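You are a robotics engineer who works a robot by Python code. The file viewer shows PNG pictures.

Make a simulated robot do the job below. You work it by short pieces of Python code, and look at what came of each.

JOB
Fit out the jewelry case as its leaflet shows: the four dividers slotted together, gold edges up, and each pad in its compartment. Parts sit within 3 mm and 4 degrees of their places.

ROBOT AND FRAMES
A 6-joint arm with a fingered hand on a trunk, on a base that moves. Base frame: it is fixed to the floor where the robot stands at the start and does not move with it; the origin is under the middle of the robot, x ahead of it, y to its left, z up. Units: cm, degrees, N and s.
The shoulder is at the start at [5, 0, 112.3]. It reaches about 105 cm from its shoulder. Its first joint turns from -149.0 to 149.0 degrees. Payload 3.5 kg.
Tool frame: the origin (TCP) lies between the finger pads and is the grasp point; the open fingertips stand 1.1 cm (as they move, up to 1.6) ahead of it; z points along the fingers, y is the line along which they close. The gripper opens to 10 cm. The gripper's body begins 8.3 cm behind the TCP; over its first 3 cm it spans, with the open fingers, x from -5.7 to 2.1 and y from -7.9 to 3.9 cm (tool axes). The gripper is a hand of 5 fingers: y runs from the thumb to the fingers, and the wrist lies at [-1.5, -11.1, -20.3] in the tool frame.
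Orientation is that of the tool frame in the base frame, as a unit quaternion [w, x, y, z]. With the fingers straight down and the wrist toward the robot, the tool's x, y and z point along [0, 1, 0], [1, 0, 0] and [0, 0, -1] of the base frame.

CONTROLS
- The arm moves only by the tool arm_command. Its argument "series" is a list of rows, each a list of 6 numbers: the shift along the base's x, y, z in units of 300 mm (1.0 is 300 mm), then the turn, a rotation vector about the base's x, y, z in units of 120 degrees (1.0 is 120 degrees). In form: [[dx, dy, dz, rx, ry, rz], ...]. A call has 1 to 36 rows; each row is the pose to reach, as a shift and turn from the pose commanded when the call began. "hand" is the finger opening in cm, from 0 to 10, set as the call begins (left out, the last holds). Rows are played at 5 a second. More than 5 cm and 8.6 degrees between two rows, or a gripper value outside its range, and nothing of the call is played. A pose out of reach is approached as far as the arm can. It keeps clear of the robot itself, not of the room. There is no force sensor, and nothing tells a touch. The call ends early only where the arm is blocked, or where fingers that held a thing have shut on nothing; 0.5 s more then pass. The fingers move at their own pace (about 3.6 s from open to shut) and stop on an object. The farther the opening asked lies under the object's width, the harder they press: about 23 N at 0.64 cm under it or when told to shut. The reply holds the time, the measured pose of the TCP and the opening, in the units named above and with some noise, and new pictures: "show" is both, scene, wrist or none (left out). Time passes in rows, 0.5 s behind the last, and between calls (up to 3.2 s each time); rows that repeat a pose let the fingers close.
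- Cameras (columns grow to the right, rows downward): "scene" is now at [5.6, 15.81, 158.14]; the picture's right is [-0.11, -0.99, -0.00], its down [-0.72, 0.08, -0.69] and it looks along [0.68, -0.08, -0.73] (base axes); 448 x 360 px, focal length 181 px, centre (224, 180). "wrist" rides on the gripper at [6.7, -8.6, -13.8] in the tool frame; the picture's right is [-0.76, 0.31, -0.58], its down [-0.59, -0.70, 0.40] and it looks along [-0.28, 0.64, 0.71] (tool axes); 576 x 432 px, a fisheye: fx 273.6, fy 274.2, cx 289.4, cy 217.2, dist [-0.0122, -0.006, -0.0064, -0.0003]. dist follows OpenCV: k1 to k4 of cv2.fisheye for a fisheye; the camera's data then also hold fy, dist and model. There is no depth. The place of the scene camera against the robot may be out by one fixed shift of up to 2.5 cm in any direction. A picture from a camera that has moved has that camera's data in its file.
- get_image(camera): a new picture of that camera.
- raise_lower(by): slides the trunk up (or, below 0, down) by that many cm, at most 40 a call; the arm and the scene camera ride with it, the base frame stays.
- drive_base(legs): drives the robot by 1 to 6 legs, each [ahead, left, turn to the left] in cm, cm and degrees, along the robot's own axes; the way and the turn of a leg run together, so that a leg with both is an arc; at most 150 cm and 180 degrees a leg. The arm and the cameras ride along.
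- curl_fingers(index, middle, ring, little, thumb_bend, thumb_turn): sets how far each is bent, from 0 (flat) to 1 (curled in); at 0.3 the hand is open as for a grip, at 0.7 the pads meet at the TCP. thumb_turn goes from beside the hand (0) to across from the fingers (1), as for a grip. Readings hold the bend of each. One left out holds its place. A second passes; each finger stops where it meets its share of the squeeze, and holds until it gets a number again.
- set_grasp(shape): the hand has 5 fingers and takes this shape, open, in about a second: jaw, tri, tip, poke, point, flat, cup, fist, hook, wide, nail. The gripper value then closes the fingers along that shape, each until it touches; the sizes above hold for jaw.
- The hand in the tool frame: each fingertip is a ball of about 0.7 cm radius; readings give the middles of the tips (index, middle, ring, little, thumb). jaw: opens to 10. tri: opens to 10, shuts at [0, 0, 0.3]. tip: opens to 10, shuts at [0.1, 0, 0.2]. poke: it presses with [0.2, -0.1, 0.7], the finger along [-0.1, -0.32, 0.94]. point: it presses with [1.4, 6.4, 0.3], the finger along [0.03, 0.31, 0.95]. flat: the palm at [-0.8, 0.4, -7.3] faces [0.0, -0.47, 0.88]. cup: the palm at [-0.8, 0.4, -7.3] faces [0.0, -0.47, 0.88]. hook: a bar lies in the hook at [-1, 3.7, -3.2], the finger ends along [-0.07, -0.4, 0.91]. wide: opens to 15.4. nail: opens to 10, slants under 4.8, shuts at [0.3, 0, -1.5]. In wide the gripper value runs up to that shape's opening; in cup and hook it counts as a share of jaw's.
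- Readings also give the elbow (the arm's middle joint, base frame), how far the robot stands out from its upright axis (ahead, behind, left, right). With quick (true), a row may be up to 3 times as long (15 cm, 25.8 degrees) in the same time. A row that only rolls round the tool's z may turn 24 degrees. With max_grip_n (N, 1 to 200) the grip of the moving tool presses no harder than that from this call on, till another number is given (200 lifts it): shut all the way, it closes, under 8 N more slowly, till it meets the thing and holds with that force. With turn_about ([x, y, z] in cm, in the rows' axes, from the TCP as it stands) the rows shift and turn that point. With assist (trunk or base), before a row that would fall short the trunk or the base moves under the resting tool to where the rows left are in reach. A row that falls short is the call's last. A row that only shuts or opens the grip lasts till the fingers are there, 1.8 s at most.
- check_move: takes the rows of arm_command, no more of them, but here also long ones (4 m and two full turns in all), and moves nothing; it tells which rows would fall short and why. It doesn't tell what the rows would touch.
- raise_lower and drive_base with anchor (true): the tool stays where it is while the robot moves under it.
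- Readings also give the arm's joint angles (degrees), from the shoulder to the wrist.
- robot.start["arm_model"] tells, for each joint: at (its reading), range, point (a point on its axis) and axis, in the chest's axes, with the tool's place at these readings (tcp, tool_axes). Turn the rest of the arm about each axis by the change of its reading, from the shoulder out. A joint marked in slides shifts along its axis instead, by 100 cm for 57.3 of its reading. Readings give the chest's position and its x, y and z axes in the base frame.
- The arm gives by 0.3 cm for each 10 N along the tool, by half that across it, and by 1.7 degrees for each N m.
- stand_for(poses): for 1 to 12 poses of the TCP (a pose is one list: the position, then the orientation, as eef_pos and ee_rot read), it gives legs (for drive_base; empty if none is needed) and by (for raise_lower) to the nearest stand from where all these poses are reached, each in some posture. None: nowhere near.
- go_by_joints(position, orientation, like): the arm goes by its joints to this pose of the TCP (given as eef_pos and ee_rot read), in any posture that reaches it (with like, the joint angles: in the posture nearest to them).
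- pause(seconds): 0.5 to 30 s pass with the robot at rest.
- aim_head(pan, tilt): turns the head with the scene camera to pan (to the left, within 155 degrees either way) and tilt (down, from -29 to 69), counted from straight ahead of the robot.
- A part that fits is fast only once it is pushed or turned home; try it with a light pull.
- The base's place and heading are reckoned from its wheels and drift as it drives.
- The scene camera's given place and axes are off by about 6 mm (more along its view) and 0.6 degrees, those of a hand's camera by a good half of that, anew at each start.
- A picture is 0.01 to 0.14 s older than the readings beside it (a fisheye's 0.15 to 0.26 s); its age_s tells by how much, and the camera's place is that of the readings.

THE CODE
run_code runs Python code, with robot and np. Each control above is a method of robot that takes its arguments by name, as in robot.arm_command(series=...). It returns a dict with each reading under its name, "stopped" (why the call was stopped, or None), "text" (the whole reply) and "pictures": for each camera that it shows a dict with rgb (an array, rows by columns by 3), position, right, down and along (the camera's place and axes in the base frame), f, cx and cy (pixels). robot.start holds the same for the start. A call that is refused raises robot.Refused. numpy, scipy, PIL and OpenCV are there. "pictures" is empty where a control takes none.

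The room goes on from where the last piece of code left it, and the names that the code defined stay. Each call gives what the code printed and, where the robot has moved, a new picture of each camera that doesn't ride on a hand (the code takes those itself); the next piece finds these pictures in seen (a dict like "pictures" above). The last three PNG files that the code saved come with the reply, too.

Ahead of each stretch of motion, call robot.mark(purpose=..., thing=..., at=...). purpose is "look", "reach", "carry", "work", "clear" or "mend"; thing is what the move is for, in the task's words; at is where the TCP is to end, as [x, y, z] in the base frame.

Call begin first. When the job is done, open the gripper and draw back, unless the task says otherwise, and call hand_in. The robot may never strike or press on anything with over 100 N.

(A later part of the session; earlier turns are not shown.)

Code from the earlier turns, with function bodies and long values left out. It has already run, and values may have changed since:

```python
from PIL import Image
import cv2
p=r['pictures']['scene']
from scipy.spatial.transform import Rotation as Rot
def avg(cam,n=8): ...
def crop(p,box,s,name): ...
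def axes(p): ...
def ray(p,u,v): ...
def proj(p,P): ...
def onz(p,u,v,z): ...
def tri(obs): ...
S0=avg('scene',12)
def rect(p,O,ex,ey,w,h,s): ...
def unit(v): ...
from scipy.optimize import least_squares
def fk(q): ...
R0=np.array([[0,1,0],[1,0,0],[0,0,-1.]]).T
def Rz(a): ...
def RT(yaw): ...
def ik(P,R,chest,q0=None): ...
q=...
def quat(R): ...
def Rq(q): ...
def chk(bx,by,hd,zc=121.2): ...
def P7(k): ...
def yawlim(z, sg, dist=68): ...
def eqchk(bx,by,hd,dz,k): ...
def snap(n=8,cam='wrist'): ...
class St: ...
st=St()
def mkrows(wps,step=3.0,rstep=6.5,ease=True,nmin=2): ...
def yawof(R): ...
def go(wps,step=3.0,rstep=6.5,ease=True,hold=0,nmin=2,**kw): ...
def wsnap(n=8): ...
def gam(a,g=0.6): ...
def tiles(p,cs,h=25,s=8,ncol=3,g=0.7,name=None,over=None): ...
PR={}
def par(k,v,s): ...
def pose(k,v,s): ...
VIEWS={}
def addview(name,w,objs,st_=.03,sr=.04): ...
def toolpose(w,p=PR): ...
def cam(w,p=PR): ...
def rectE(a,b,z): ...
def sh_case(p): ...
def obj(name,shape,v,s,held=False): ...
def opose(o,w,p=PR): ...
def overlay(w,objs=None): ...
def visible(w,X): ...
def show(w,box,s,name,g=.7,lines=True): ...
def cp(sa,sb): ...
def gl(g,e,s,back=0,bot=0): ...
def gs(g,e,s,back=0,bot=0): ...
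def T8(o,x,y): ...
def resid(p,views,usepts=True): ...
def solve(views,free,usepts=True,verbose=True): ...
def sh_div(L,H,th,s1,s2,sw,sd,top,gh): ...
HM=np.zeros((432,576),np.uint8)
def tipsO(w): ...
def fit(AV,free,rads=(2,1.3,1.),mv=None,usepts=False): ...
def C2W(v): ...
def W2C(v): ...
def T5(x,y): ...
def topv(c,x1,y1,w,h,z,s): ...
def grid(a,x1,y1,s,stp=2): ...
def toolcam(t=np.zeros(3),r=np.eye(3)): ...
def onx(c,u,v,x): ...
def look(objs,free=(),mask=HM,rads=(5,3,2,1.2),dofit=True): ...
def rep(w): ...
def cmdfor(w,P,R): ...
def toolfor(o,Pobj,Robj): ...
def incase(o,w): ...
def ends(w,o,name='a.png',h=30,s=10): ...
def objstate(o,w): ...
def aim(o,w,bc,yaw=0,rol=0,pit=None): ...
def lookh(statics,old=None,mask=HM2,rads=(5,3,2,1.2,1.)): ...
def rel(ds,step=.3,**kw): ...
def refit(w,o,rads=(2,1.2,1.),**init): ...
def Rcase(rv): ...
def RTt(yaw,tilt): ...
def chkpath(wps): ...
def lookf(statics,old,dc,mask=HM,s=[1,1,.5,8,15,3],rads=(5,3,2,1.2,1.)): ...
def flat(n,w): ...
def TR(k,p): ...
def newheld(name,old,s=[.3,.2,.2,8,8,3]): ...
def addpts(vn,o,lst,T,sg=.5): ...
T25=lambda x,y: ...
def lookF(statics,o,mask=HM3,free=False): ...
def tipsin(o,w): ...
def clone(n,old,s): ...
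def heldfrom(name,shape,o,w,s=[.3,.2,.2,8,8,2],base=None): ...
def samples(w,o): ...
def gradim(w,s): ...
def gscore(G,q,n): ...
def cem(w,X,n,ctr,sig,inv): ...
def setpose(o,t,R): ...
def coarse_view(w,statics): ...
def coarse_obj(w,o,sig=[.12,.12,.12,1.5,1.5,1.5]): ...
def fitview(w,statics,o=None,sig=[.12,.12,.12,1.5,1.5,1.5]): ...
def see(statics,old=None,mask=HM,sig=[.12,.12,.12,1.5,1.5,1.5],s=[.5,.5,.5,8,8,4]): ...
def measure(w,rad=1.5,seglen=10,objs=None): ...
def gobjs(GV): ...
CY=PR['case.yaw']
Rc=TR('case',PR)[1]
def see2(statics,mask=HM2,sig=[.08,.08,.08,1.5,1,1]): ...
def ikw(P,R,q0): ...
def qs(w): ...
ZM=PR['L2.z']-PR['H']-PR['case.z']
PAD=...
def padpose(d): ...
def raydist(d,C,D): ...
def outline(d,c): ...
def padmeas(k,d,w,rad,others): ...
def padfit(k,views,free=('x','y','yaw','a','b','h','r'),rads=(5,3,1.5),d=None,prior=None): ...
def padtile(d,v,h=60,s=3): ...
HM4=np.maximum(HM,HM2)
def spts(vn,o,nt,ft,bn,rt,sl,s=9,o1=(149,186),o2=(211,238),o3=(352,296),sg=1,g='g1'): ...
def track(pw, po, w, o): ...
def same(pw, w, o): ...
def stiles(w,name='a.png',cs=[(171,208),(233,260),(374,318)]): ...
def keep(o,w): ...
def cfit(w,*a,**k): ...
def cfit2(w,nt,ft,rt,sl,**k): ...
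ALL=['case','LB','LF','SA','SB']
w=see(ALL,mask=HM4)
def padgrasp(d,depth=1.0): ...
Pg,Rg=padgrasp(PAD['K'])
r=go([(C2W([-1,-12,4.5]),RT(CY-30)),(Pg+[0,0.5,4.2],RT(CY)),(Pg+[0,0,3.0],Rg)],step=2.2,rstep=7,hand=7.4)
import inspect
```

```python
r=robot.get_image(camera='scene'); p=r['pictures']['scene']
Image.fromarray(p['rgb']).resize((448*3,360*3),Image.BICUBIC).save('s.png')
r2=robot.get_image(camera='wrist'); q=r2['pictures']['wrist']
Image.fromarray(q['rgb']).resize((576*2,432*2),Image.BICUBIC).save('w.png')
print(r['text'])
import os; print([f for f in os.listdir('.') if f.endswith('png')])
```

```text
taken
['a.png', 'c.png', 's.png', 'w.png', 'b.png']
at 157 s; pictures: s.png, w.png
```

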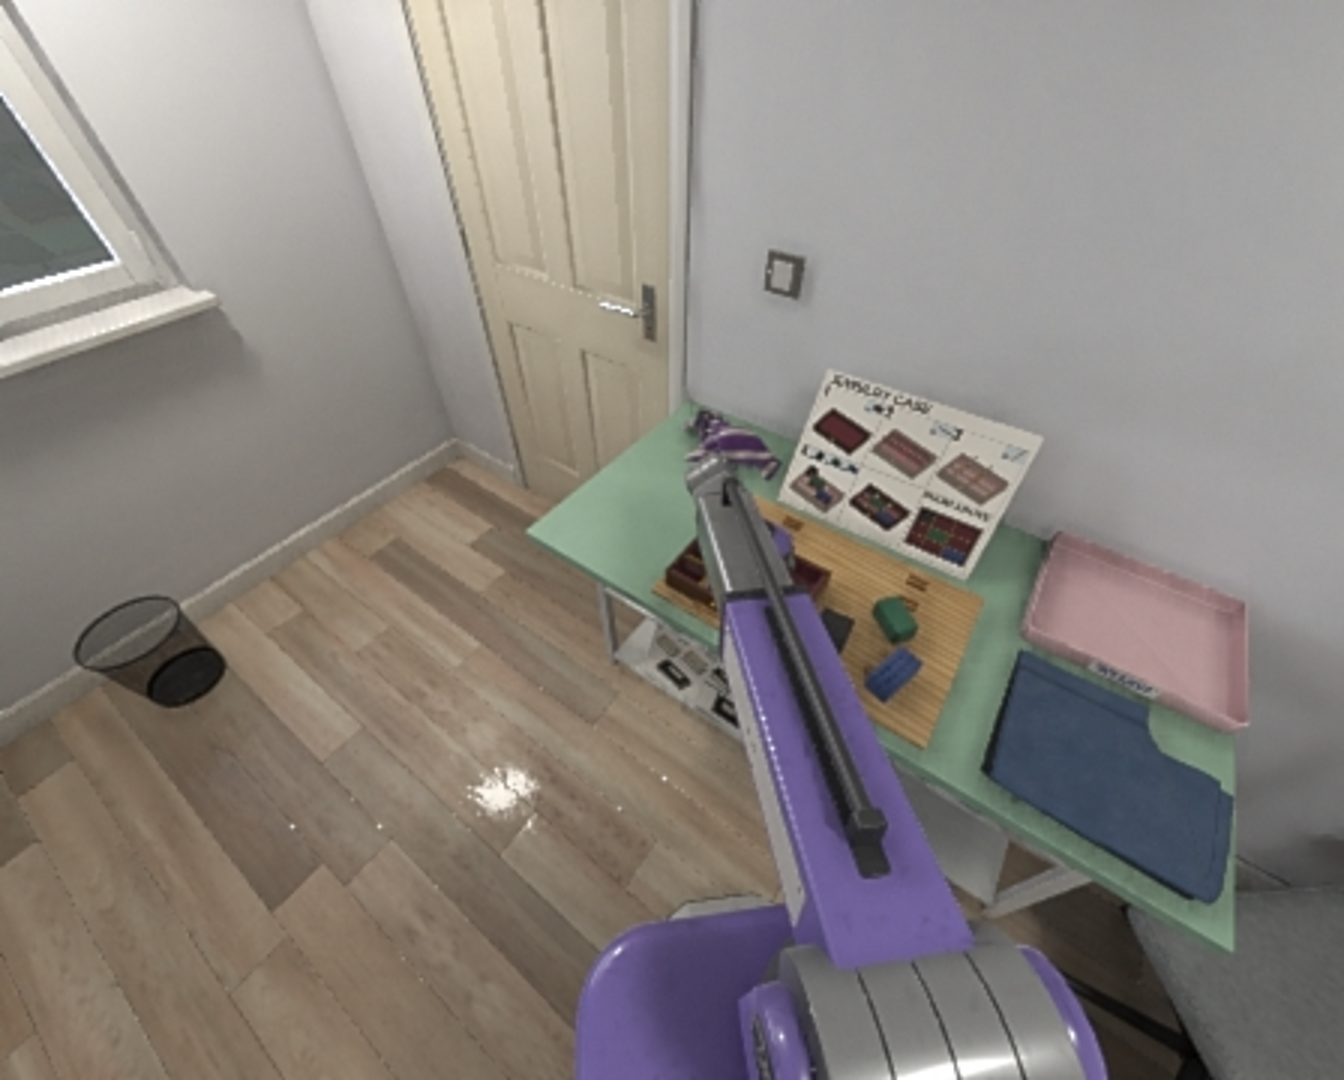

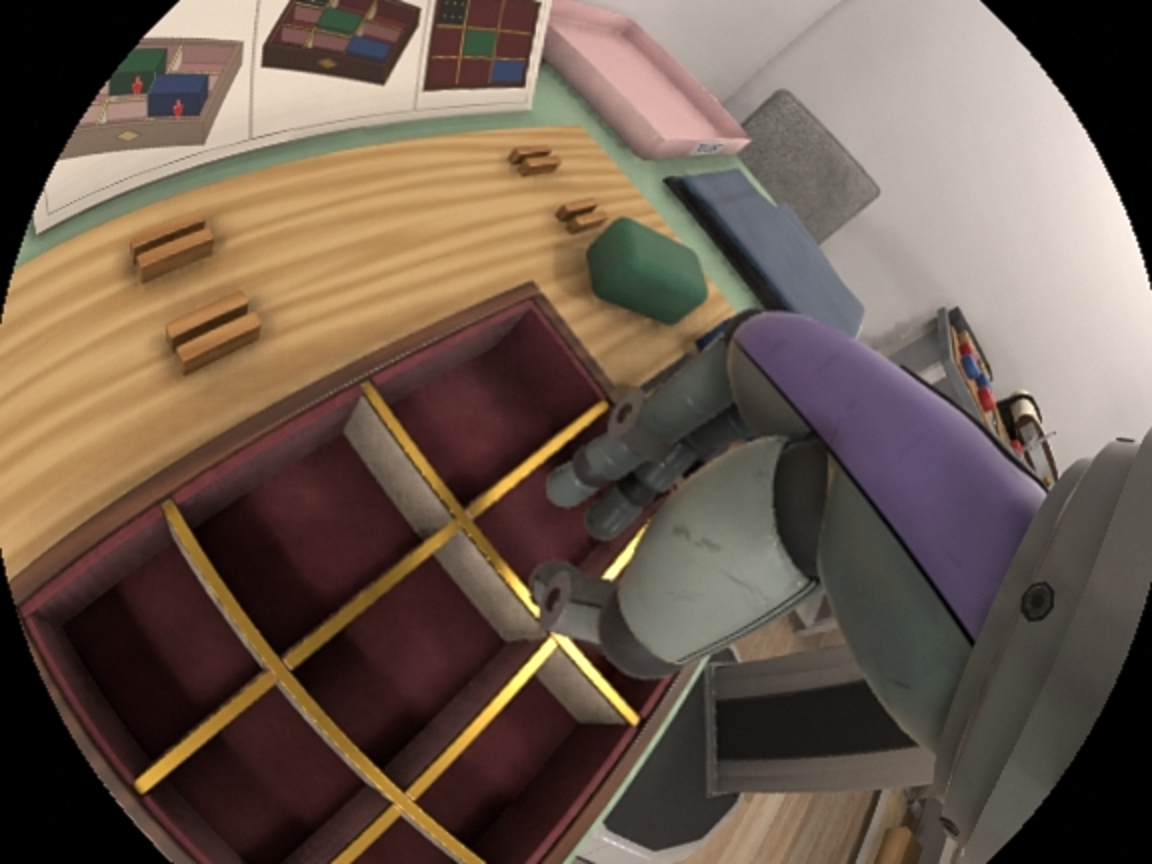

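```python
print({k:v for k,v in st.r.items() if k not in('pictures','text')})
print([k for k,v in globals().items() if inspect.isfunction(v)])
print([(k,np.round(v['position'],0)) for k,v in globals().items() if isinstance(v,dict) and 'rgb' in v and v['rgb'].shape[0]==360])
for vn,w in VIEWS.items():
    c=cam(w); X=np.array([[-15,-75,5.],[-30,-45,5],[10,-90,5]]); D=X-c['position']; ang=np.degrees(np.arccos(D@np.array(c['along'])/np.linalg.norm(D,axis=1)))
    print(vn,np.round(yawof(w['cmdR'])),ang.round(0),proj(c,X).round(0).tolist())
```

```text
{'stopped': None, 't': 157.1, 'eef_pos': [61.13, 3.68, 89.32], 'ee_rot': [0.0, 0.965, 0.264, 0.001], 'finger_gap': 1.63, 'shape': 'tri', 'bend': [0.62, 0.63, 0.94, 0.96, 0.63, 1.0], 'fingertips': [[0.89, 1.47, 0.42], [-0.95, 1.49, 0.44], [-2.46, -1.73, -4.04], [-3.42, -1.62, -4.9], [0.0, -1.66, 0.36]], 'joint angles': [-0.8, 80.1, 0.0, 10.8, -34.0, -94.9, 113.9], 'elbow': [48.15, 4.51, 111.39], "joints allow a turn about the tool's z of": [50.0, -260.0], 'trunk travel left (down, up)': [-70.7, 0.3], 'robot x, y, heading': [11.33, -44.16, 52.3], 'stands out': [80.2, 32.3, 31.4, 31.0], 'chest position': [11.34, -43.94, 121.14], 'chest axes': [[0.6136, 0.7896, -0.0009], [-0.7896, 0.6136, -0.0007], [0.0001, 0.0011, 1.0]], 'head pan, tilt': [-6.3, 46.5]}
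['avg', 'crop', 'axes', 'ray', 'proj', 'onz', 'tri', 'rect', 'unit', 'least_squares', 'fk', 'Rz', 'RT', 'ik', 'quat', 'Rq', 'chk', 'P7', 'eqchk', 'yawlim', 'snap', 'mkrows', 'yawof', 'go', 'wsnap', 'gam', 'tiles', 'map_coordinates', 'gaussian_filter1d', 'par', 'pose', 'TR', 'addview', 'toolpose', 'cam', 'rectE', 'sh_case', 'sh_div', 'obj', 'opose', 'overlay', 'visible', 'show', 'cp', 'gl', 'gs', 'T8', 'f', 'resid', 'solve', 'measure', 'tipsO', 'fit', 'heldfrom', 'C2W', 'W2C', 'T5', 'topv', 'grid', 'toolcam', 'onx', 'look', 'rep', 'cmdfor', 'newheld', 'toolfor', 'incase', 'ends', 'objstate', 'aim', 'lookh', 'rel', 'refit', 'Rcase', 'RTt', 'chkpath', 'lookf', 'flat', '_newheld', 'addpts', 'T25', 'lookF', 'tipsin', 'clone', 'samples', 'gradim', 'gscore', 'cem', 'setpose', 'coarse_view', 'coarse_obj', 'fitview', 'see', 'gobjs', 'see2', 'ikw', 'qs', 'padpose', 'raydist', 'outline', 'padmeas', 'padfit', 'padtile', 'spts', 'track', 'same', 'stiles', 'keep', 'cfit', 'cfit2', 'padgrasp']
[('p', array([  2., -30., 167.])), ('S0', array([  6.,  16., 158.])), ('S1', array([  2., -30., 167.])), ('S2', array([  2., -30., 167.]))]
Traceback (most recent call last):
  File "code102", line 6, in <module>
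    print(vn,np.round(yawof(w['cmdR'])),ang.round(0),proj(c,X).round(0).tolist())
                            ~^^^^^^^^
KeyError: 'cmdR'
at 157 s; pictures: none, as the robot has not moved
```

```python
for vn,w in VIEWS.items():
    c=cam(w); X=np.array([[-12,-74,5.],[-38,-52,5],[12,-92,5]]); D=X-c['position']; ang=np.degrees(np.arccos(D@np.array(c['along'])/np.linalg.norm(D,axis=1)))
    if ang.min()<80: print(vn,ang.round(0),proj(c,X).round(0).tolist())
a=np.array(Image.fromarray(S0['rgb']).resize((448*3,360*3),Image.BICUBIC))
def foot(x,y,h): return np.array([[x,y,0]+Rz(h)@np.array([i*31.5,j*31.2,0]) for i,j in[(1,1),(1,-1),(-1,-1),(-1,1)]])
for F,col in[(foot(11.33,-44.16,52.3),(255,0,0)),(foot(11.33-4.3,-44.16-5.5,52.3),(0,255,0))]:
    cv2.polylines(a,[(proj(S0,F)*3).astype(np.int32)],True,col,1)
Image.fromarray(a).save('a.png')
```

```text
W1 [79. 83. 75.] [[2.0, 401.0], [-36.0, 343.0], [50.0, 446.0]]
W2 [83. 88. 79.] [[52.0, 475.0], [-2.0, 421.0], [112.0, 510.0]]
W3 [77. 85. 70.] [[190.0, 542.0], [127.0, 532.0], [248.0, 533.0]]
W4 [79. 87. 71.] [[224.0, 553.0], [164.0, 549.0], [278.0, 538.0]]
W5 [80. 88. 72.] [[227.0, 556.0], [166.0, 551.0], [281.0, 541.0]]
W6 [77. 85. 69.] [[220.0, 547.0], [158.0, 545.0], [274.0, 531.0]]
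W7 [80. 88. 73.] [[220.0, 555.0], [162.0, 549.0], [273.0, 543.0]]
W8 [82. 90. 74.] [[225.0, 560.0], [167.0, 551.0], [277.0, 548.0]]
W9 [81. 89. 74.] [[224.0, 559.0], [166.0, 551.0], [276.0, 547.0]]
W10 [84. 91. 78.] [[162.0, 546.0], [102.0, 519.0], [220.0, 551.0]]
W11 [40. 30. 50.] [[146.0, 92.0], [205.0, 101.0], [91.0, 89.0]]
W12 [43. 32. 53.] [[136.0, 85.0], [195.0, 95.0], [82.0, 82.0]]
W13 [43. 33. 53.] [[133.0, 86.0], [193.0, 96.0], [79.0, 83.0]]
W14 [43. 33. 53.] [[134.0, 85.0], [193.0, 94.0], [79.0, 82.0]]
W15 [43. 33. 54.] [[134.0, 84.0], [193.0, 94.0], [79.0, 81.0]]
W16 [43. 33. 54.] [[133.0, 84.0], [193.0, 94.0], [78.0, 82.0]]
W17 [43. 32. 53.] [[137.0, 86.0], [196.0, 96.0], [82.0, 82.0]]
W18 [42. 31. 52.] [[140.0, 89.0], [199.0, 99.0], [85.0, 85.0]]
W19 [42. 31. 52.] [[141.0, 87.0], [202.0, 96.0], [85.0, 85.0]]
W20 [42. 31. 52.] [[141.0, 87.0], [202.0, 96.0], [86.0, 85.0]]
W24 [76. 84. 69.] [[270.0, 552.0], [211.0, 560.0], [318.0, 529.0]]
W25 [78. 87. 70.] [[251.0, 555.0], [195.0, 559.0], [298.0, 535.0]]
W26 [78. 87. 71.] [[251.0, 556.0], [195.0, 559.0], [298.0, 536.0]]
W27 [78. 86. 70.] [[250.0, 555.0], [193.0, 559.0], [297.0, 535.0]]
W30 [63. 55. 71.] [[569.0, 138.0], [545.0, 199.0], [578.0, 79.0]]
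W31 [66. 58. 74.] [[580.0, 135.0], [558.0, 198.0], [586.0, 76.0]]
W32 [60. 53. 67.] [[556.0, 138.0], [537.0, 202.0], [562.0, 77.0]]
W33 [61. 54. 68.] [[561.0, 139.0], [541.0, 204.0], [567.0, 78.0]]
W34 [46. 41. 51.] [[498.0, 159.0], [485.0, 222.0], [500.0, 101.0]]
W35 [84. 89. 79.] [[117.0, 523.0], [51.0, 481.0], [181.0, 542.0]]
W36 [41. 30. 52.] [[143.0, 88.0], [203.0, 102.0], [88.0, 81.0]]
W37 [40. 29. 51.] [[149.0, 88.0], [209.0, 103.0], [94.0, 81.0]]
W38 [40. 29. 50.] [[151.0, 89.0], [211.0, 104.0], [96.0, 81.0]]
W39 [40. 29. 50.] [[150.0, 90.0], [210.0, 104.0], [95.0, 82.0]]
W40 [40. 29. 51.] [[150.0, 89.0], [210.0, 103.0], [94.0, 82.0]]
W41 [40. 29. 51.] [[151.0, 88.0], [211.0, 101.0], [95.0, 81.0]]
W42 [41. 30. 52.] [[150.0, 81.0], [211.0, 96.0], [94.0, 74.0]]
W43 [40. 30. 51.] [[152.0, 85.0], [213.0, 99.0], [95.0, 78.0]]
W44 [81. 90. 73.] [[166.0, 542.0], [109.0, 524.0], [224.0, 537.0]]
W45 [81. 90. 73.] [[171.0, 544.0], [114.0, 526.0], [230.0, 538.0]]
W46 [82. 90. 75.] [[131.0, 529.0], [74.0, 500.0], [192.0, 535.0]]
W56 [82. 91. 74.] [[165.0, 544.0], [111.0, 525.0], [222.0, 541.0]]
W57 [83. 92. 75.] [[168.0, 547.0], [114.0, 525.0], [225.0, 544.0]]
W58 [22. 34. 13.] [[357.0, 300.0], [371.0, 357.0], [341.0, 249.0]]
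W59 [32. 44. 22.] [[370.0, 349.0], [378.0, 407.0], [358.0, 296.0]]
W60 [33. 45. 22.] [[372.0, 348.0], [381.0, 407.0], [360.0, 296.0]]
W61 [33. 45. 23.] [[373.0, 350.0], [381.0, 409.0], [362.0, 297.0]]
W62 [34. 46. 24.] [[377.0, 354.0], [385.0, 413.0], [366.0, 301.0]]
W63 [35. 47. 24.] [[380.0, 355.0], [389.0, 414.0], [369.0, 302.0]]
W64 [35. 47. 25.] [[385.0, 354.0], [394.0, 414.0], [373.0, 301.0]]
W65 [35. 47. 25.] [[384.0, 353.0], [392.0, 413.0], [372.0, 300.0]]
W66 [34. 46. 24.] [[363.0, 363.0], [362.0, 423.0], [360.0, 309.0]]
at 157 s; pictures: a.png
```

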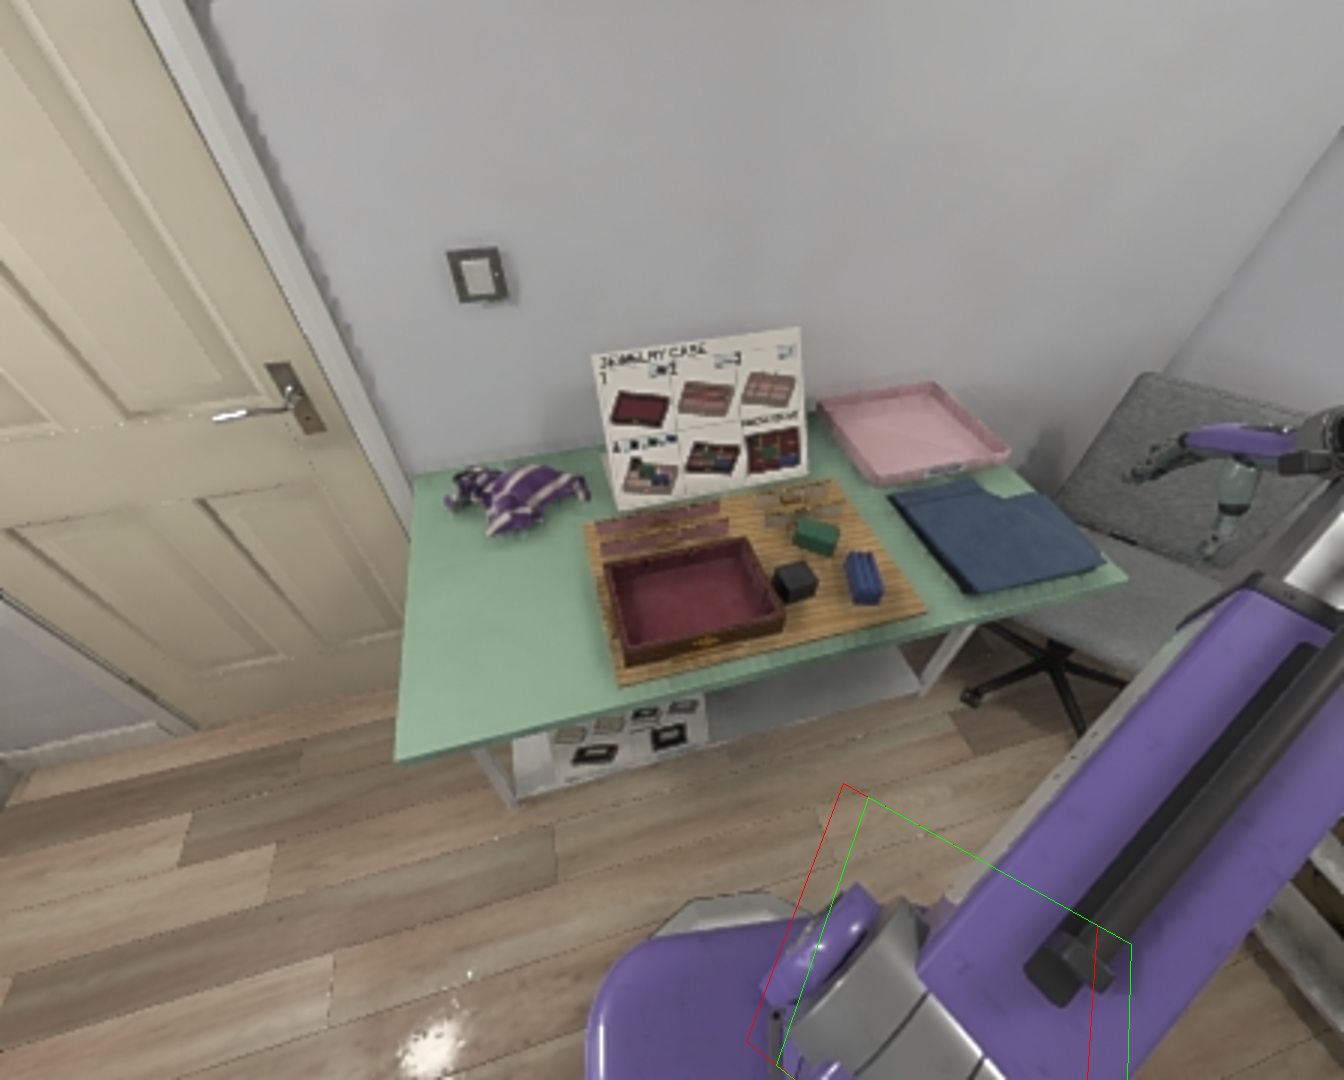

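```python
ims=[]
for vn,box in[('W11',(40,0,300,220)),('W34',(316,50,576,270)),('W66',(280,212,540,432))]:
    w=VIEWS[vn]; c=cam(w); a=show(w,box,2.5,None,lines=False)
    for F,col in[(foot(11.33,-44.16,52.3),(255,0,0)),(foot(11.33-4.3,-44.16-5.5,52.3),(0,255,0))]:
        cv2.polylines(a,[((proj(c,F)-box[:2])*2.5).astype(np.int32)],True,col,1)
    ims.append(a)
Image.fromarray(np.hstack(ims)).save('a.png')
```

```text
at 157 s; pictures: a.png
```

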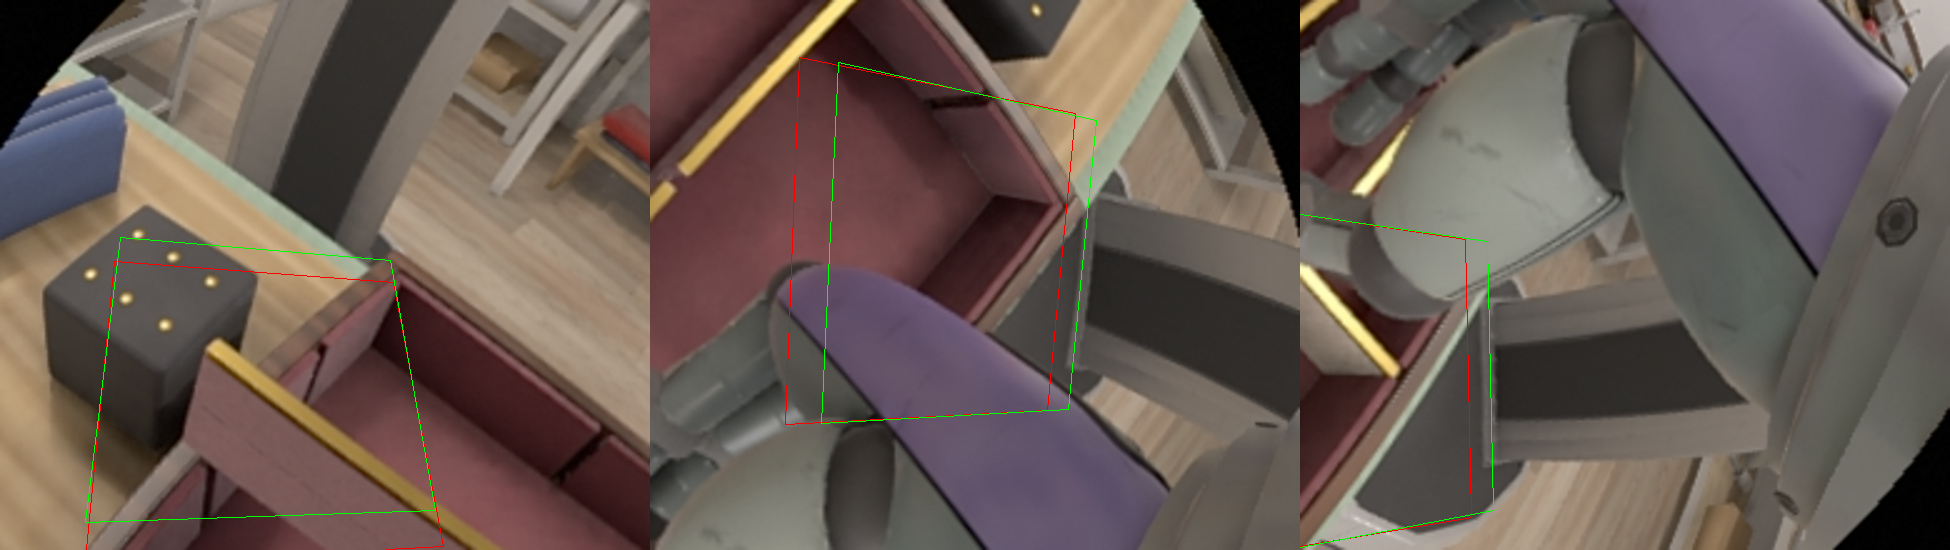

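```python
PAD['B']=dict(x=-3.6,y=-29.9,yaw=72,a=2.15,b=4.5,h=4.5,r=.5)
Pg,Rg=padgrasp(PAD['K'])
robot.mark(purpose='reach',thing='black pad',at=[float(v) for v in Pg])
b0=np.array(st.r['robot x, y, heading'])
r=robot.drive_base(legs=[[-7,0,0]]); print(r['text'])
b1=np.array(r['robot x, y, heading']); dR=Rz(b1[2]-b0[2])
st.P=np.r_[b1[:2],0]+dR@(st.P-np.r_[b0[:2],0]); st.R=dR@st.R; st.r=r
print(st.P,yawof(st.R))
w=see(ALL); print('true-cmd',toolpose(w)[0]-st.P,'before',toolpose(VIEWS['W66'])[0]-VIEWS['W66']['cmdP'])
show(w,(0,0,576,432),2,'w.png');
```

```text
t: 158.2
eef_pos: [56.84, -1.95, 89.16]
ee_rot: [0.001, 0.965, 0.264, 0.001]
finger_gap: 1.6
shape: tri
bend: [0.63, 0.63, 0.94, 0.96, 0.63, 1.0]
fingertips: [[0.89, 1.47, 0.42], [-0.95, 1.49, 0.44], [-2.46, -1.73, -4.04], [-3.42, -1.62, -4.9], [0.0, -1.66, 0.36]]
joint angles: [-0.8, 80.1, 0.0, 10.8, -34.0, -94.9, 114.0]
elbow: [43.8, -1.24, 111.5]
trunk travel left (down, up): [-70.7, 0.3]
robot x, y, heading: [7.06, -49.57, 52.2]
stands out: [80.3, 34.2, 31.4, 31.0]
chest position: [6.9, -49.6, 121.13]
chest axes: [[0.6132, 0.7899, -0.0017], [-0.7899, 0.6132, -0.0006], [0.0006, 0.0017, 1.0]]
head pan, tilt: [-6.3, 46.5]
[56.915 -1.859 89.331] [-59.518   0.      0.   ]
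cam in read tool [  6.63   -8.708 -13.852]  in cmd tool [  6.481  -8.715 -13.669] [0. 0. 0.]
W67 true [56.622 -2.094 89.376] [-59.381  -0.007   0.3  ]  true-cmd [-0.294 -0.235  0.045] [ 0.147 -0.262  0.137]
TCP in case [-5.833 -8.112  3.537] rms 0.8270205183740026
true-cmd [-0.294 -0.235  0.045] before [-0.066  0.078 -0.164]
at 158 s; pictures: scene, w.png
```

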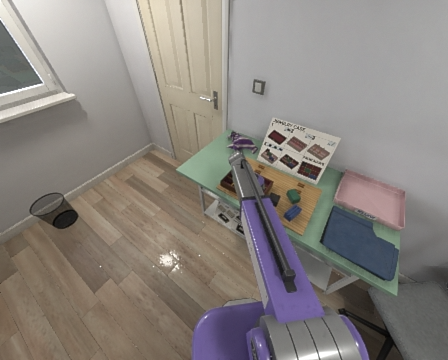

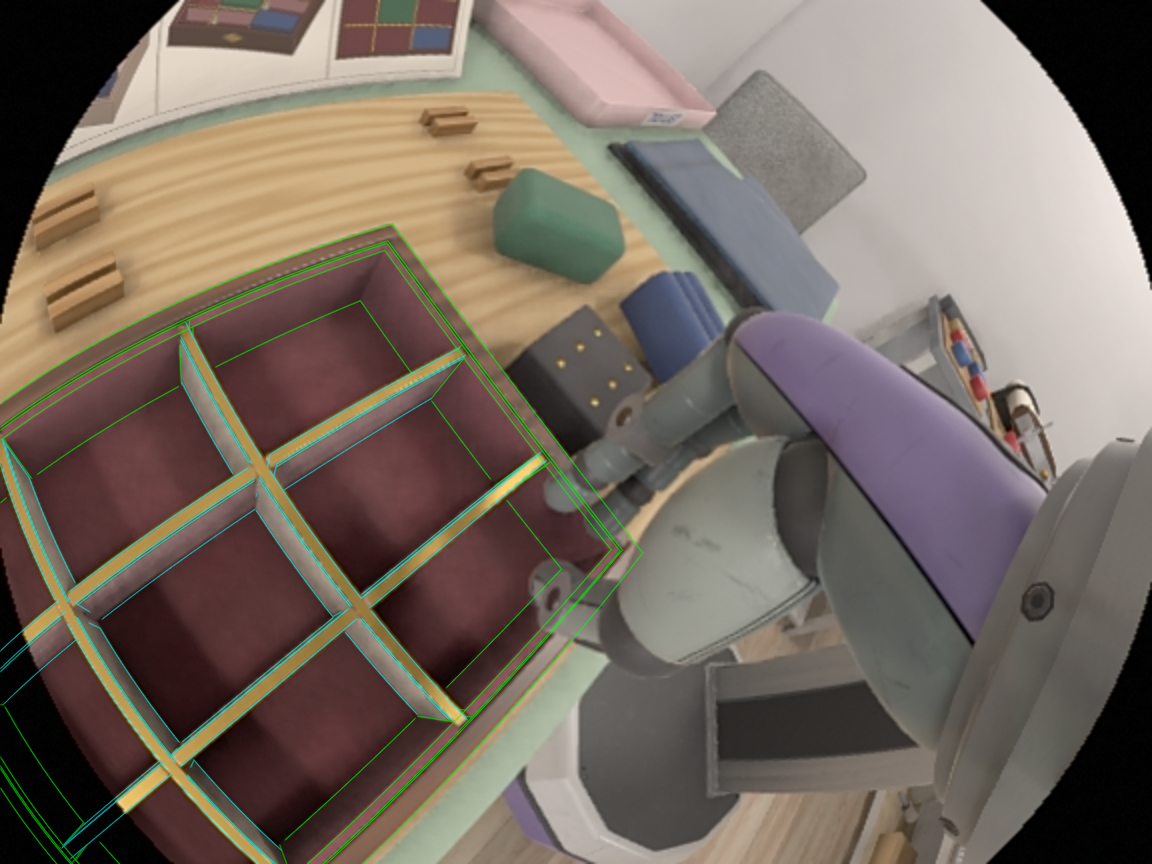

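```python
HM6=HM.copy(); cv2.fillPoly(HM6,[np.array([(235,320),(235,365),(300,378),(345,350),(330,300),(330,175),(290,190),(275,225),(275,250)])],1)
padfit('K',['W67','W11','W17','W36','W43'],free=('x','y','yaw'),rads=(3,1.5))
Pg,Rg=padgrasp(PAD['K']); off=np.array([.2,.35,0])
r=go([(Pg+off+[0,0,3.2],Rg)],hand=7.4)
print(r['fingertips'])
w=see(ALL,mask=HM6)
def showp(w,ds,box=(0,0,576,432),s=2,name='w.png',lines=True,g=.7):
    a=show(w,box,s,None,g=g,lines=lines); c=cam(w); b=a.copy()
    for d in ds: cv2.polylines(a,[np.round(((proj(c,outline(d,c))-box[:2])*s-.5)*16).astype(np.int32)],True,(255,255,0),1,cv2.LINE_AA,4)
    a=cv2.addWeighted(a,.6,b,.4,0)
    if name: Image.fromarray(a).save(name)
    return a
showp(w,PAD.values());
```

```text
K {'x': -1.41, 'y': -18.29, 'yaw': 5.57, 'a': 2.74, 'b': 2.95, 'h': 4.49, 'r': 0.38} med 0.35 293
13 rows; stopped None | cmd [ 63.041 -10.933  88.195] [16.147  0.     0.   ] | read [62.85, -11.12, 88.22] [16.26  -0.092  0.069] gap 7.36 J [16.9, 76.4, 0.0, 3.3, -16.9, -42.1, 28.0]
[[0.89, 4.35, 0.36], [-0.88, 4.43, 0.37], [-2.46, -1.73, -4.04], [-3.42, -1.62, -4.9], [0.02, -4.46, 0.36]]
cam in read tool [  6.656  -8.458 -13.706]  in cmd tool [  6.497  -8.728 -13.725] [0. 0. 0.]
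W68 true [ 62.934 -11.054  88.324] [15.46   0.559  0.154]  true-cmd [-0.106 -0.121  0.129] [-0.004  0.58  -0.688]
TCP in case [ -1.273 -18.079   2.485] rms 0.8297992982384266
at 161 s; pictures: scene, w.png
```

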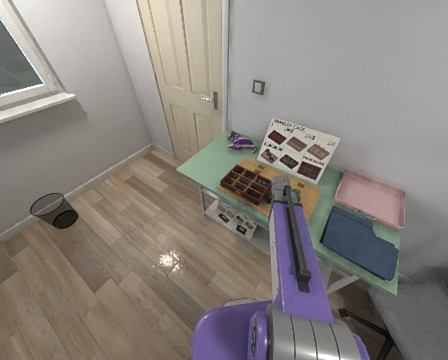

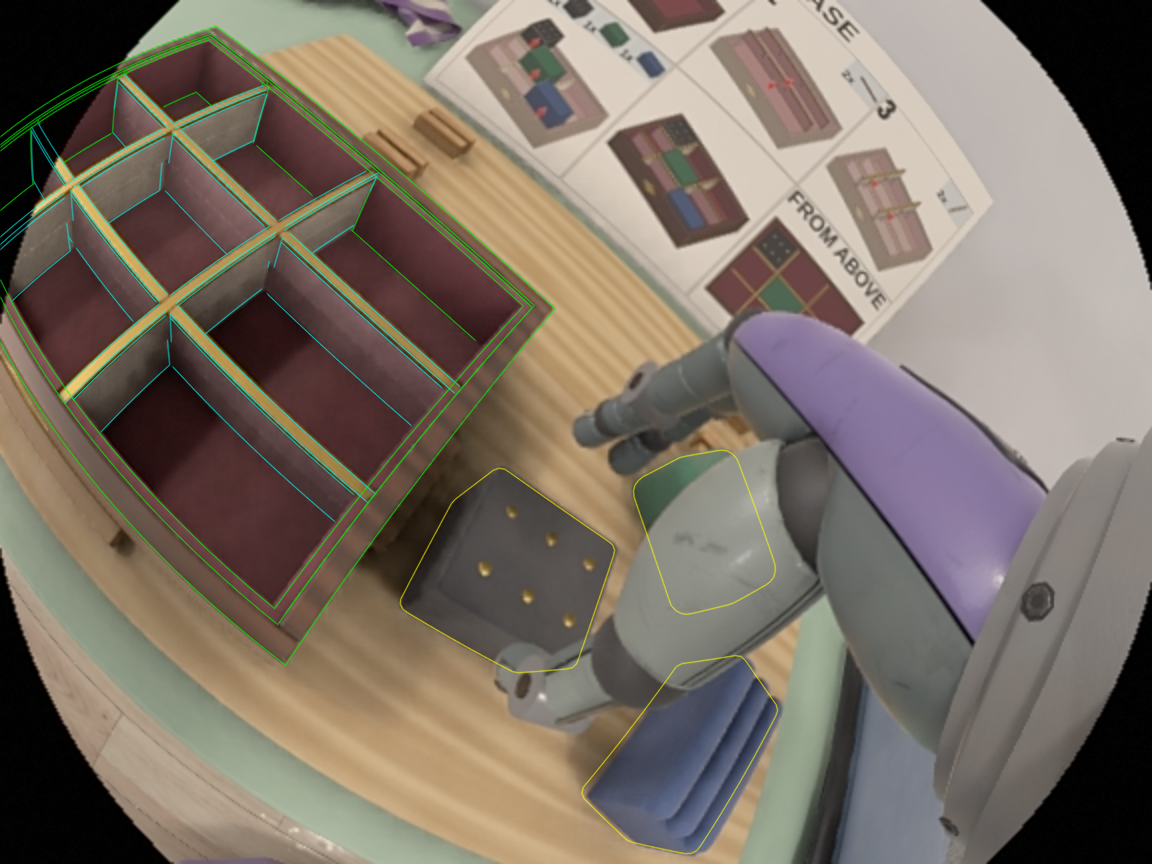

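```python
padfit('K',['W68','W67','W11','W17','W36','W43'],rads=(2.5,1.5))
padfit('K',['W68'],free=('x','y','yaw'),rads=(2.5,1.5),d=dict(PAD['K']))
padfit('B',['W68','W67','W11','W17','W36'],free=('x','y','yaw'),rads=(4,2.5,1.5))
a=show(w,(345,100,445,180),8,None,lines=False); b=showp(w,[PAD['B']],(280,320,400,432),640/112,None,lines=False)
Image.fromarray(np.hstack([a,b[:640]])).save('a.png')
showp(w,[PAD['K']],(180,190,340,370),6,'b.png',lines=False);
```

```text
K {'x': -1.38, 'y': -18.26, 'yaw': 5.25, 'a': 2.73, 'b': 2.88, 'h': 4.54, 'r': 0.32} med 0.25 322
K {'x': -1.43, 'y': -18.24, 'yaw': 4.78, 'a': 2.73, 'b': 2.88, 'h': 4.54, 'r': 0.32} med 0.25 30
B {'x': -3.49, 'y': -30.06, 'yaw': 69.59, 'a': 2.15, 'b': 4.5, 'h': 4.5, 'r': 0.5} med 0.81 195
at 161 s; pictures: a.png, b.png
```

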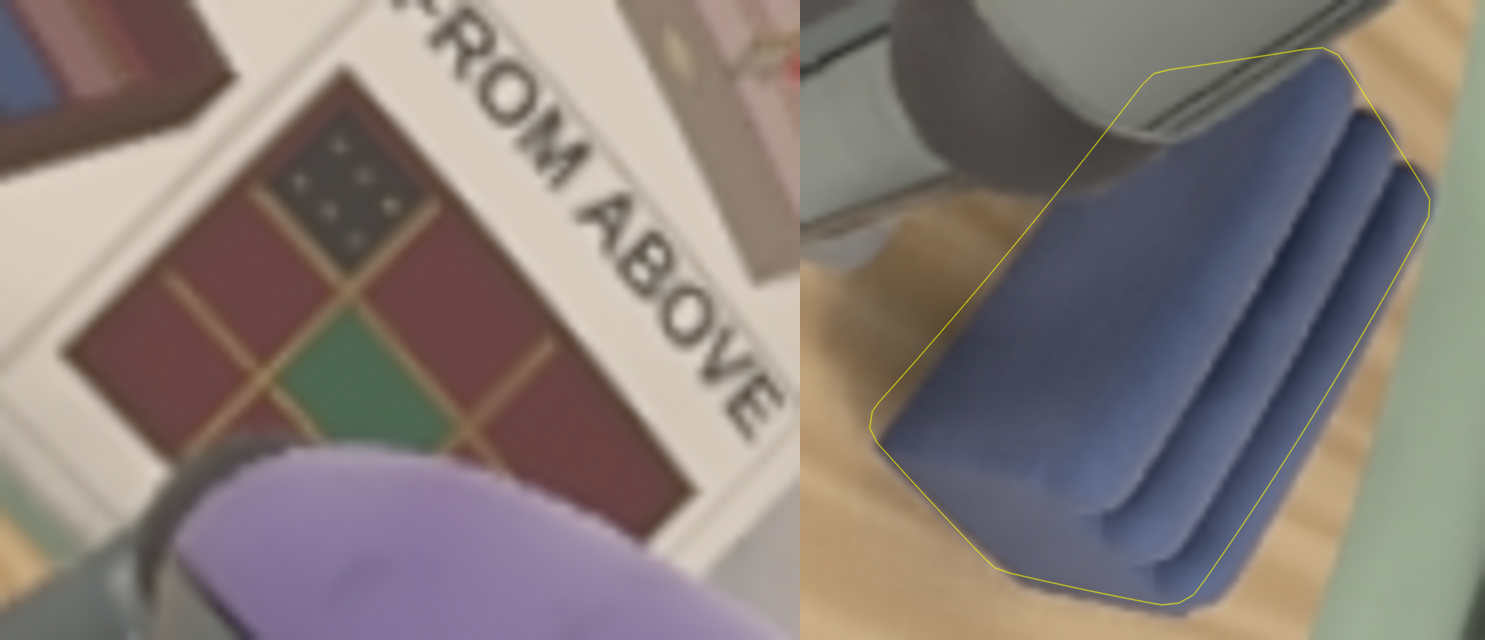

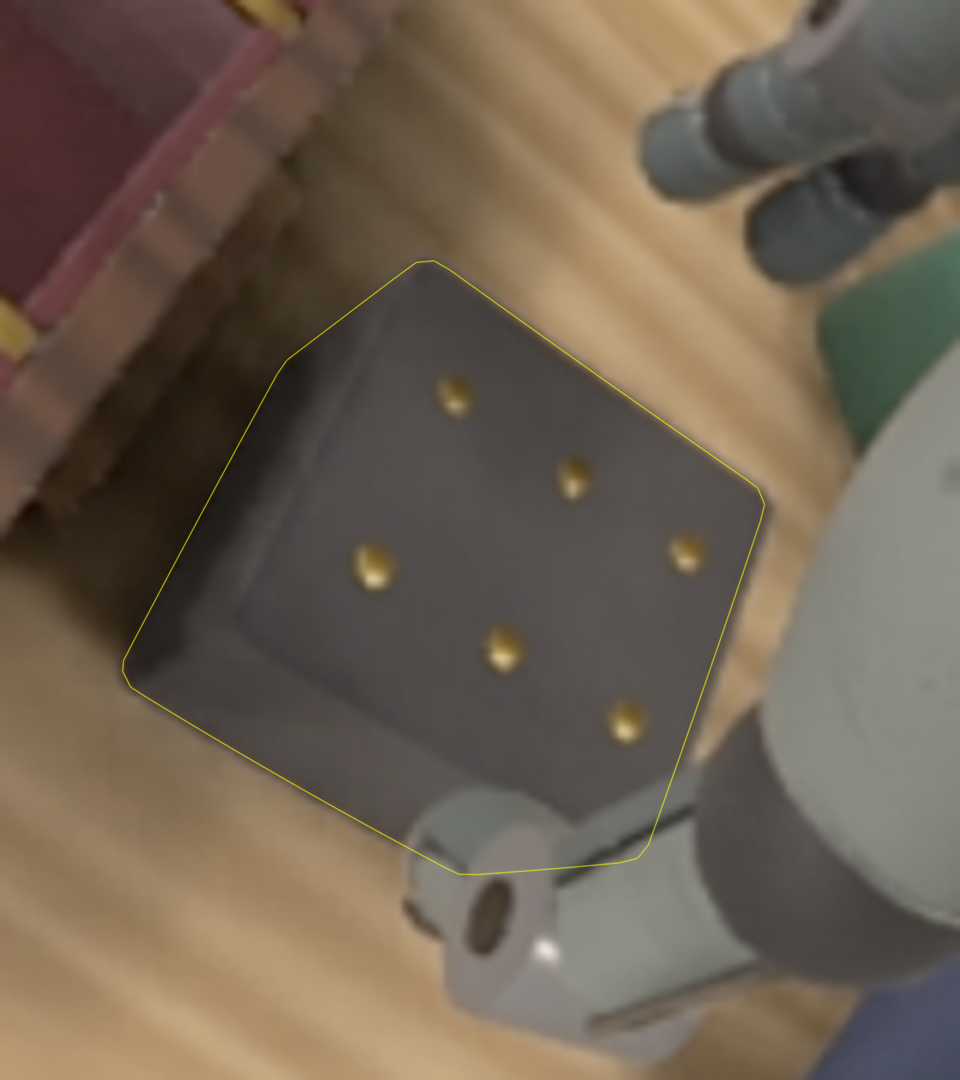

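```python
d=dict(PAD['K']); d.update(x=-1.42,y=-18.25,yaw=5.1)
Pg,Rg=padgrasp(d,1.05); P,R=cmdfor(w,Pg,Rg); R=RT(yawof(R)[0]-.2)
print(P,yawof(R))
r=go([(P,R)],step=1.3)
def grip(hand,n=1,**kw):
    r=robot.arm_command(series=[[0]*6]*n,hand=hand,**kw); st.r=r; print(r['t'],r['stopped'],'gap',r['finger_gap'],r['fingertips'],r['bend']); return r
r=grip(0,max_grip_n=8)
HM5=HM6.copy()
w=see(ALL,mask=HM6)
showp(w,[PAD['K']],(160,150,360,390),4.5,'b.png',lines=False);
```

```text
[ 62.928 -11.128  84.865] [16.171  0.     0.   ]
4 rows; stopped None | cmd [ 62.928 -11.128  84.865] [16.171  0.     0.   ] | read [62.61, -11.3, 84.91] [16.26  -0.069 -0.092] gap 7.36 J [17.0, 72.9, 0.0, 3.6, -18.2, -38.8, 29.8]
164.4 None gap 4.94 [[0.92, 3.07, 0.4], [-0.86, 2.96, 0.47], [-2.41, -1.93, -4.87], [-3.13, -1.67, -5.69], [0.06, -3.49, 0.31]] [0.51, 0.51, 0.98, 1.0, 0.5, 1.0]
cam in read tool [  6.56   -8.48  -13.721]  in cmd tool [  6.486  -8.873 -13.785] [0. 0. 0.]
W69 true [ 62.718 -11.348  85.026] [16.185  0.795  0.158]  true-cmd [-0.21  -0.22   0.161] [-0.069  0.808  0.014]
TCP in case [ -1.54  -18.328  -0.813] rms 0.8276167441814977
at 164 s; pictures: scene, b.png
```

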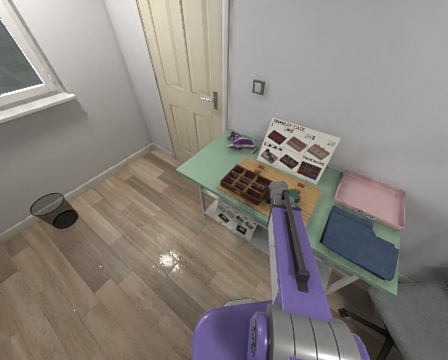

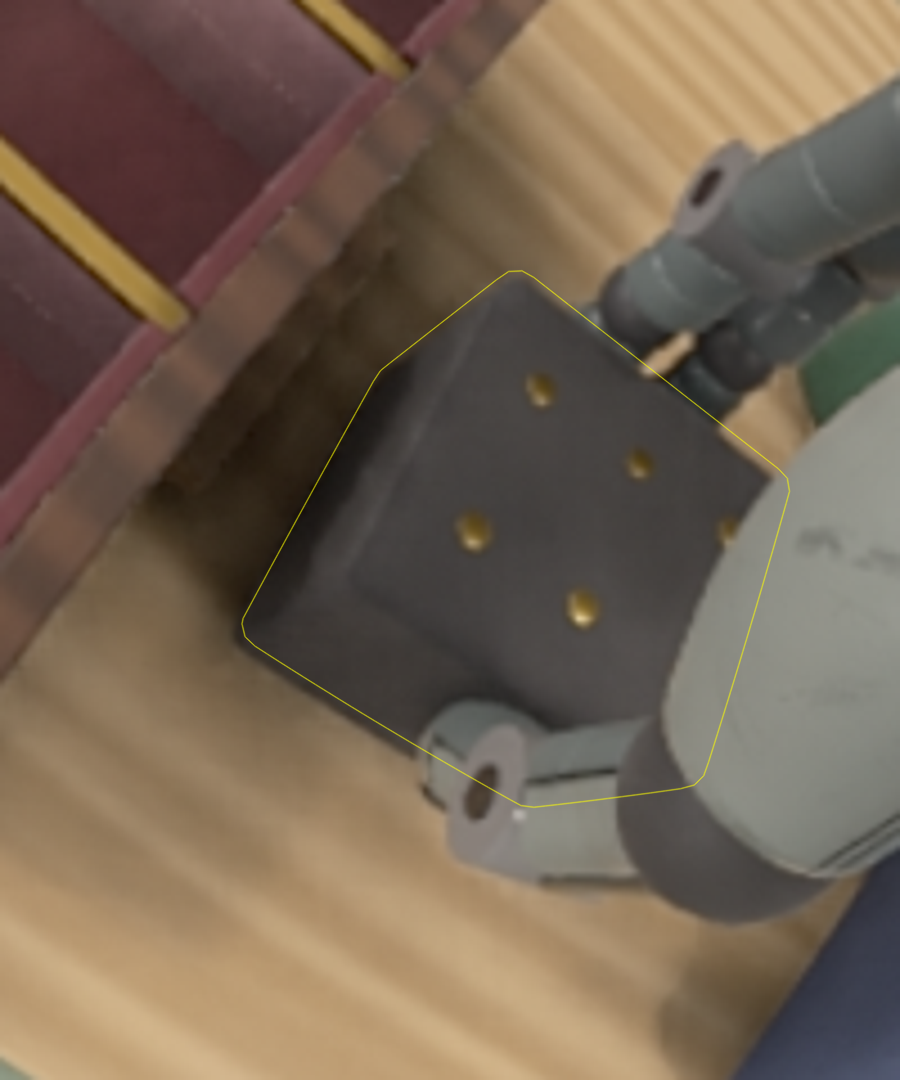

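```python
def blob(w,uv,rad):
    I=w['f32']; ch=(I[...,0]+I[...,1])/2-I[...,2]; uv=np.array(uv,float)
    for it in range(4):
        yy,xx=np.mgrid[0:432,0:576]; m=(xx+.5-uv[0])**2+(yy+.5-uv[1])**2<(rad*(1.8 if it==0 else 1.4))**2
        q=ch/(I.mean(2)+10); bg=np.percentile(q[m],20); W=np.clip(q-bg-.05,0,.22)*m
        if W.sum()<.3: return None
        uv=np.array([(W*(xx+.5)).sum(),(W*(yy+.5)).sum()])/W.sum()
    return uv
SM=dict(sx=1.08,sy=1.73,sz=.0)
def studs(d,S=SM):
    t,R=padpose(d); return t+np.array([[i*S['sx'],j*S['sy'],d['h']/2+S['sz']] for i in(-1,1) for j in(-1,0,1)])@R.T
obs={}
for vn in ['W68','W67','W11','W17','W36','W43','W20']:
    v=VIEWS[vn]; c=cam(v); X=studs(PAD['K']); q=proj(c,X); rad=.25*274/np.linalg.norm(X[0]-c['position'])+1
    obs[vn]=[blob(v,p,rad) for p in q]; print(vn,[None if o is None else (o-p).round(1).tolist() for o,p in zip(obs[vn],q)])
def f(x):
    d=dict(PAD['K']); d.update(x=x[0],y=x[1],yaw=x[2]); X=studs(d,dict(sx=x[3],sy=x[4],sz=x[5]))
    return np.concatenate([(o-p) for vn in obs for o,p in zip(obs[vn],proj(cam(VIEWS[vn]),X)) if o is not None])
s=least_squares(f,[-1.4,-18.25,5,1.08,1.73,0],loss='cauchy',f_scale=.5); print(s.x,np.median(abs(s.fun)))
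```

```text
W68 [[1.2, 2.9], [0.2, 2.5], [-0.9, 1.7], [2.0, -0.0], [1.3, -0.5], [0.5, -1.2]]
W67 [[1.6, 0.3], [1.5, 1.2], [1.1, 1.5], [0.3, -1.1], [-0.2, -0.7], [-0.5, -0.4]]
W11 [[0.6, -0.9], [0.7, -0.8], [1.1, -0.5], [-1.2, 0.6], [-1.0, 0.8], [-0.6, 1.2]]
W17 [[0.1, -0.7], [0.3, -0.5], [0.5, -0.3], [-1.9, 0.8], [-1.7, 1.1], [-1.4, 1.4]]
W36 [[1.4, -1.4], [1.5, -1.2], [1.7, -1.1], [-0.5, 0.3], [-0.4, 0.5], [-0.2, 0.9]]
W43 [[0.7, -2.1], [1.0, -1.8], [1.4, -1.4], [-0.5, -0.2], [-1.8, 0.1], [-1.5, 0.7]]
W20 [[0.4, -0.8], [0.6, -0.6], [0.9, -0.4], [-1.7, 0.5], [-1.5, 0.7], [-1.3, 1.1]]
[ -1.406 -18.334   5.088   1.195   1.782  -0.037] 0.2525693450875366
at 164 s; pictures: none, as the robot has not moved
```

```python
SM.update(sx=1.195,sy=1.782,sz=-.037)
PAD['K'].update(a=2.69,b=2.88)
F6=('x','y','z','yaw','pit','rol')
def dfrom(d,t,R):
    e=dict(d); q=W2C(t); a=Rot.from_matrix(Rc.T@R).as_euler('ZYX',degrees=True); e.update(x=q[0],y=q[1],z=q[2]-d['h']/2,yaw=a[0],pit=a[1],rol=a[2]); return {k:float(v) for k,v in e.items()}
def intool(d,w):
    P,R=toolpose(w); t,M=padpose(d); return R.T@(t-P),R.T@M
def fromtool(d,H,w):
    P,R=toolpose(w); return dfrom(d,P+R@H[0],R@H[1])
def toolforpad(d,H):
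    t,M=padpose(d); R=M@H[1].T; return t-R@H[0],R
def kfit(d,w,idx,prior=dict(z=.15,pit=2,rol=3),rads=(3,1.5),ws=2.5):
    d=dict(d); d.setdefault('z',ZM); d.setdefault('pit',0); d.setdefault('rol',0); d0=dict(d); c=cam(w)
    for k,rad in enumerate((None,)+rads):
        X=studs(d); q=proj(c,X); O=np.array([blob(w,q[i],.25*274/np.linalg.norm(X[i]-c['position'])+1) for i in idx])
        m=padmeas('K',d,w,rad,[]) if rad else None
        def f(x):
            e=dict(d); e.update(zip(F6,x)); L=[(proj(c,studs(e))[idx]-O).ravel()*ws,[.5*(e[q]-d0[q])/s for q,s in prior.items()]]
            if m: L.append(raydist(e,m[0],m[1])[0]/m[3]*274*.5)
            return np.concatenate(L)
        s=least_squares(f,[d[q] for q in F6],loss='cauchy' if rad else 'linear',f_scale=.7,jac='3-point'); d.update(zip(F6,map(float,s.x)))
        print({q:round(d[q],2) for q in F6},np.round(s.fun[:2*len(idx)]/ws,1),len(s.fun))
    return d
dK=kfit(dict(PAD['K'],x=-1.7,y=-18.35),w,[1,2,4,5],prior=dict(z=.05,pit=1,rol=1))
HK=intool(dK,w); print(HK[0],Rot.from_matrix(R0@HK[1]).as_euler('ZYX',degrees=True))
showp(w,[dK],(160,150,360,390),4.5,'b.png',lines=False);
tK=dict(dK,x=5.21,y=9.0,z=.7,yaw=0,pit=0,rol=0); Ph,Rh=cmdfor(w,*toolforpad(tK,HK)); print(Ph,yawof(Rh))
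```

```text
{'x': -1.56, 'y': -18.35, 'z': -4.61, 'yaw': 4.44, 'pit': -0.15, 'rol': -0.39} [-0.1 -0.3  0.   0.2 -0.2  0.   0.2  0.1] 11
{'x': -1.73, 'y': -18.23, 'z': -4.42, 'yaw': 4.46, 'pit': 0.59, 'rol': 0.57} [-0.   0.  -0.   0.1 -0.2 -0.   0.1 -0.3] 39
{'x': -1.72, 'y': -18.23, 'z': -4.42, 'yaw': 4.48, 'pit': 0.6, 'rol': 0.53} [-0.   0.  -0.   0.1 -0.2 -0.   0.1 -0.3] 39
[ 0.108 -0.156  1.343] [-1.126 -0.205  0.381]
[64.722 16.911 89.991] [11.7   -0.591 -0.538]
at 164 s; pictures: b.png
```

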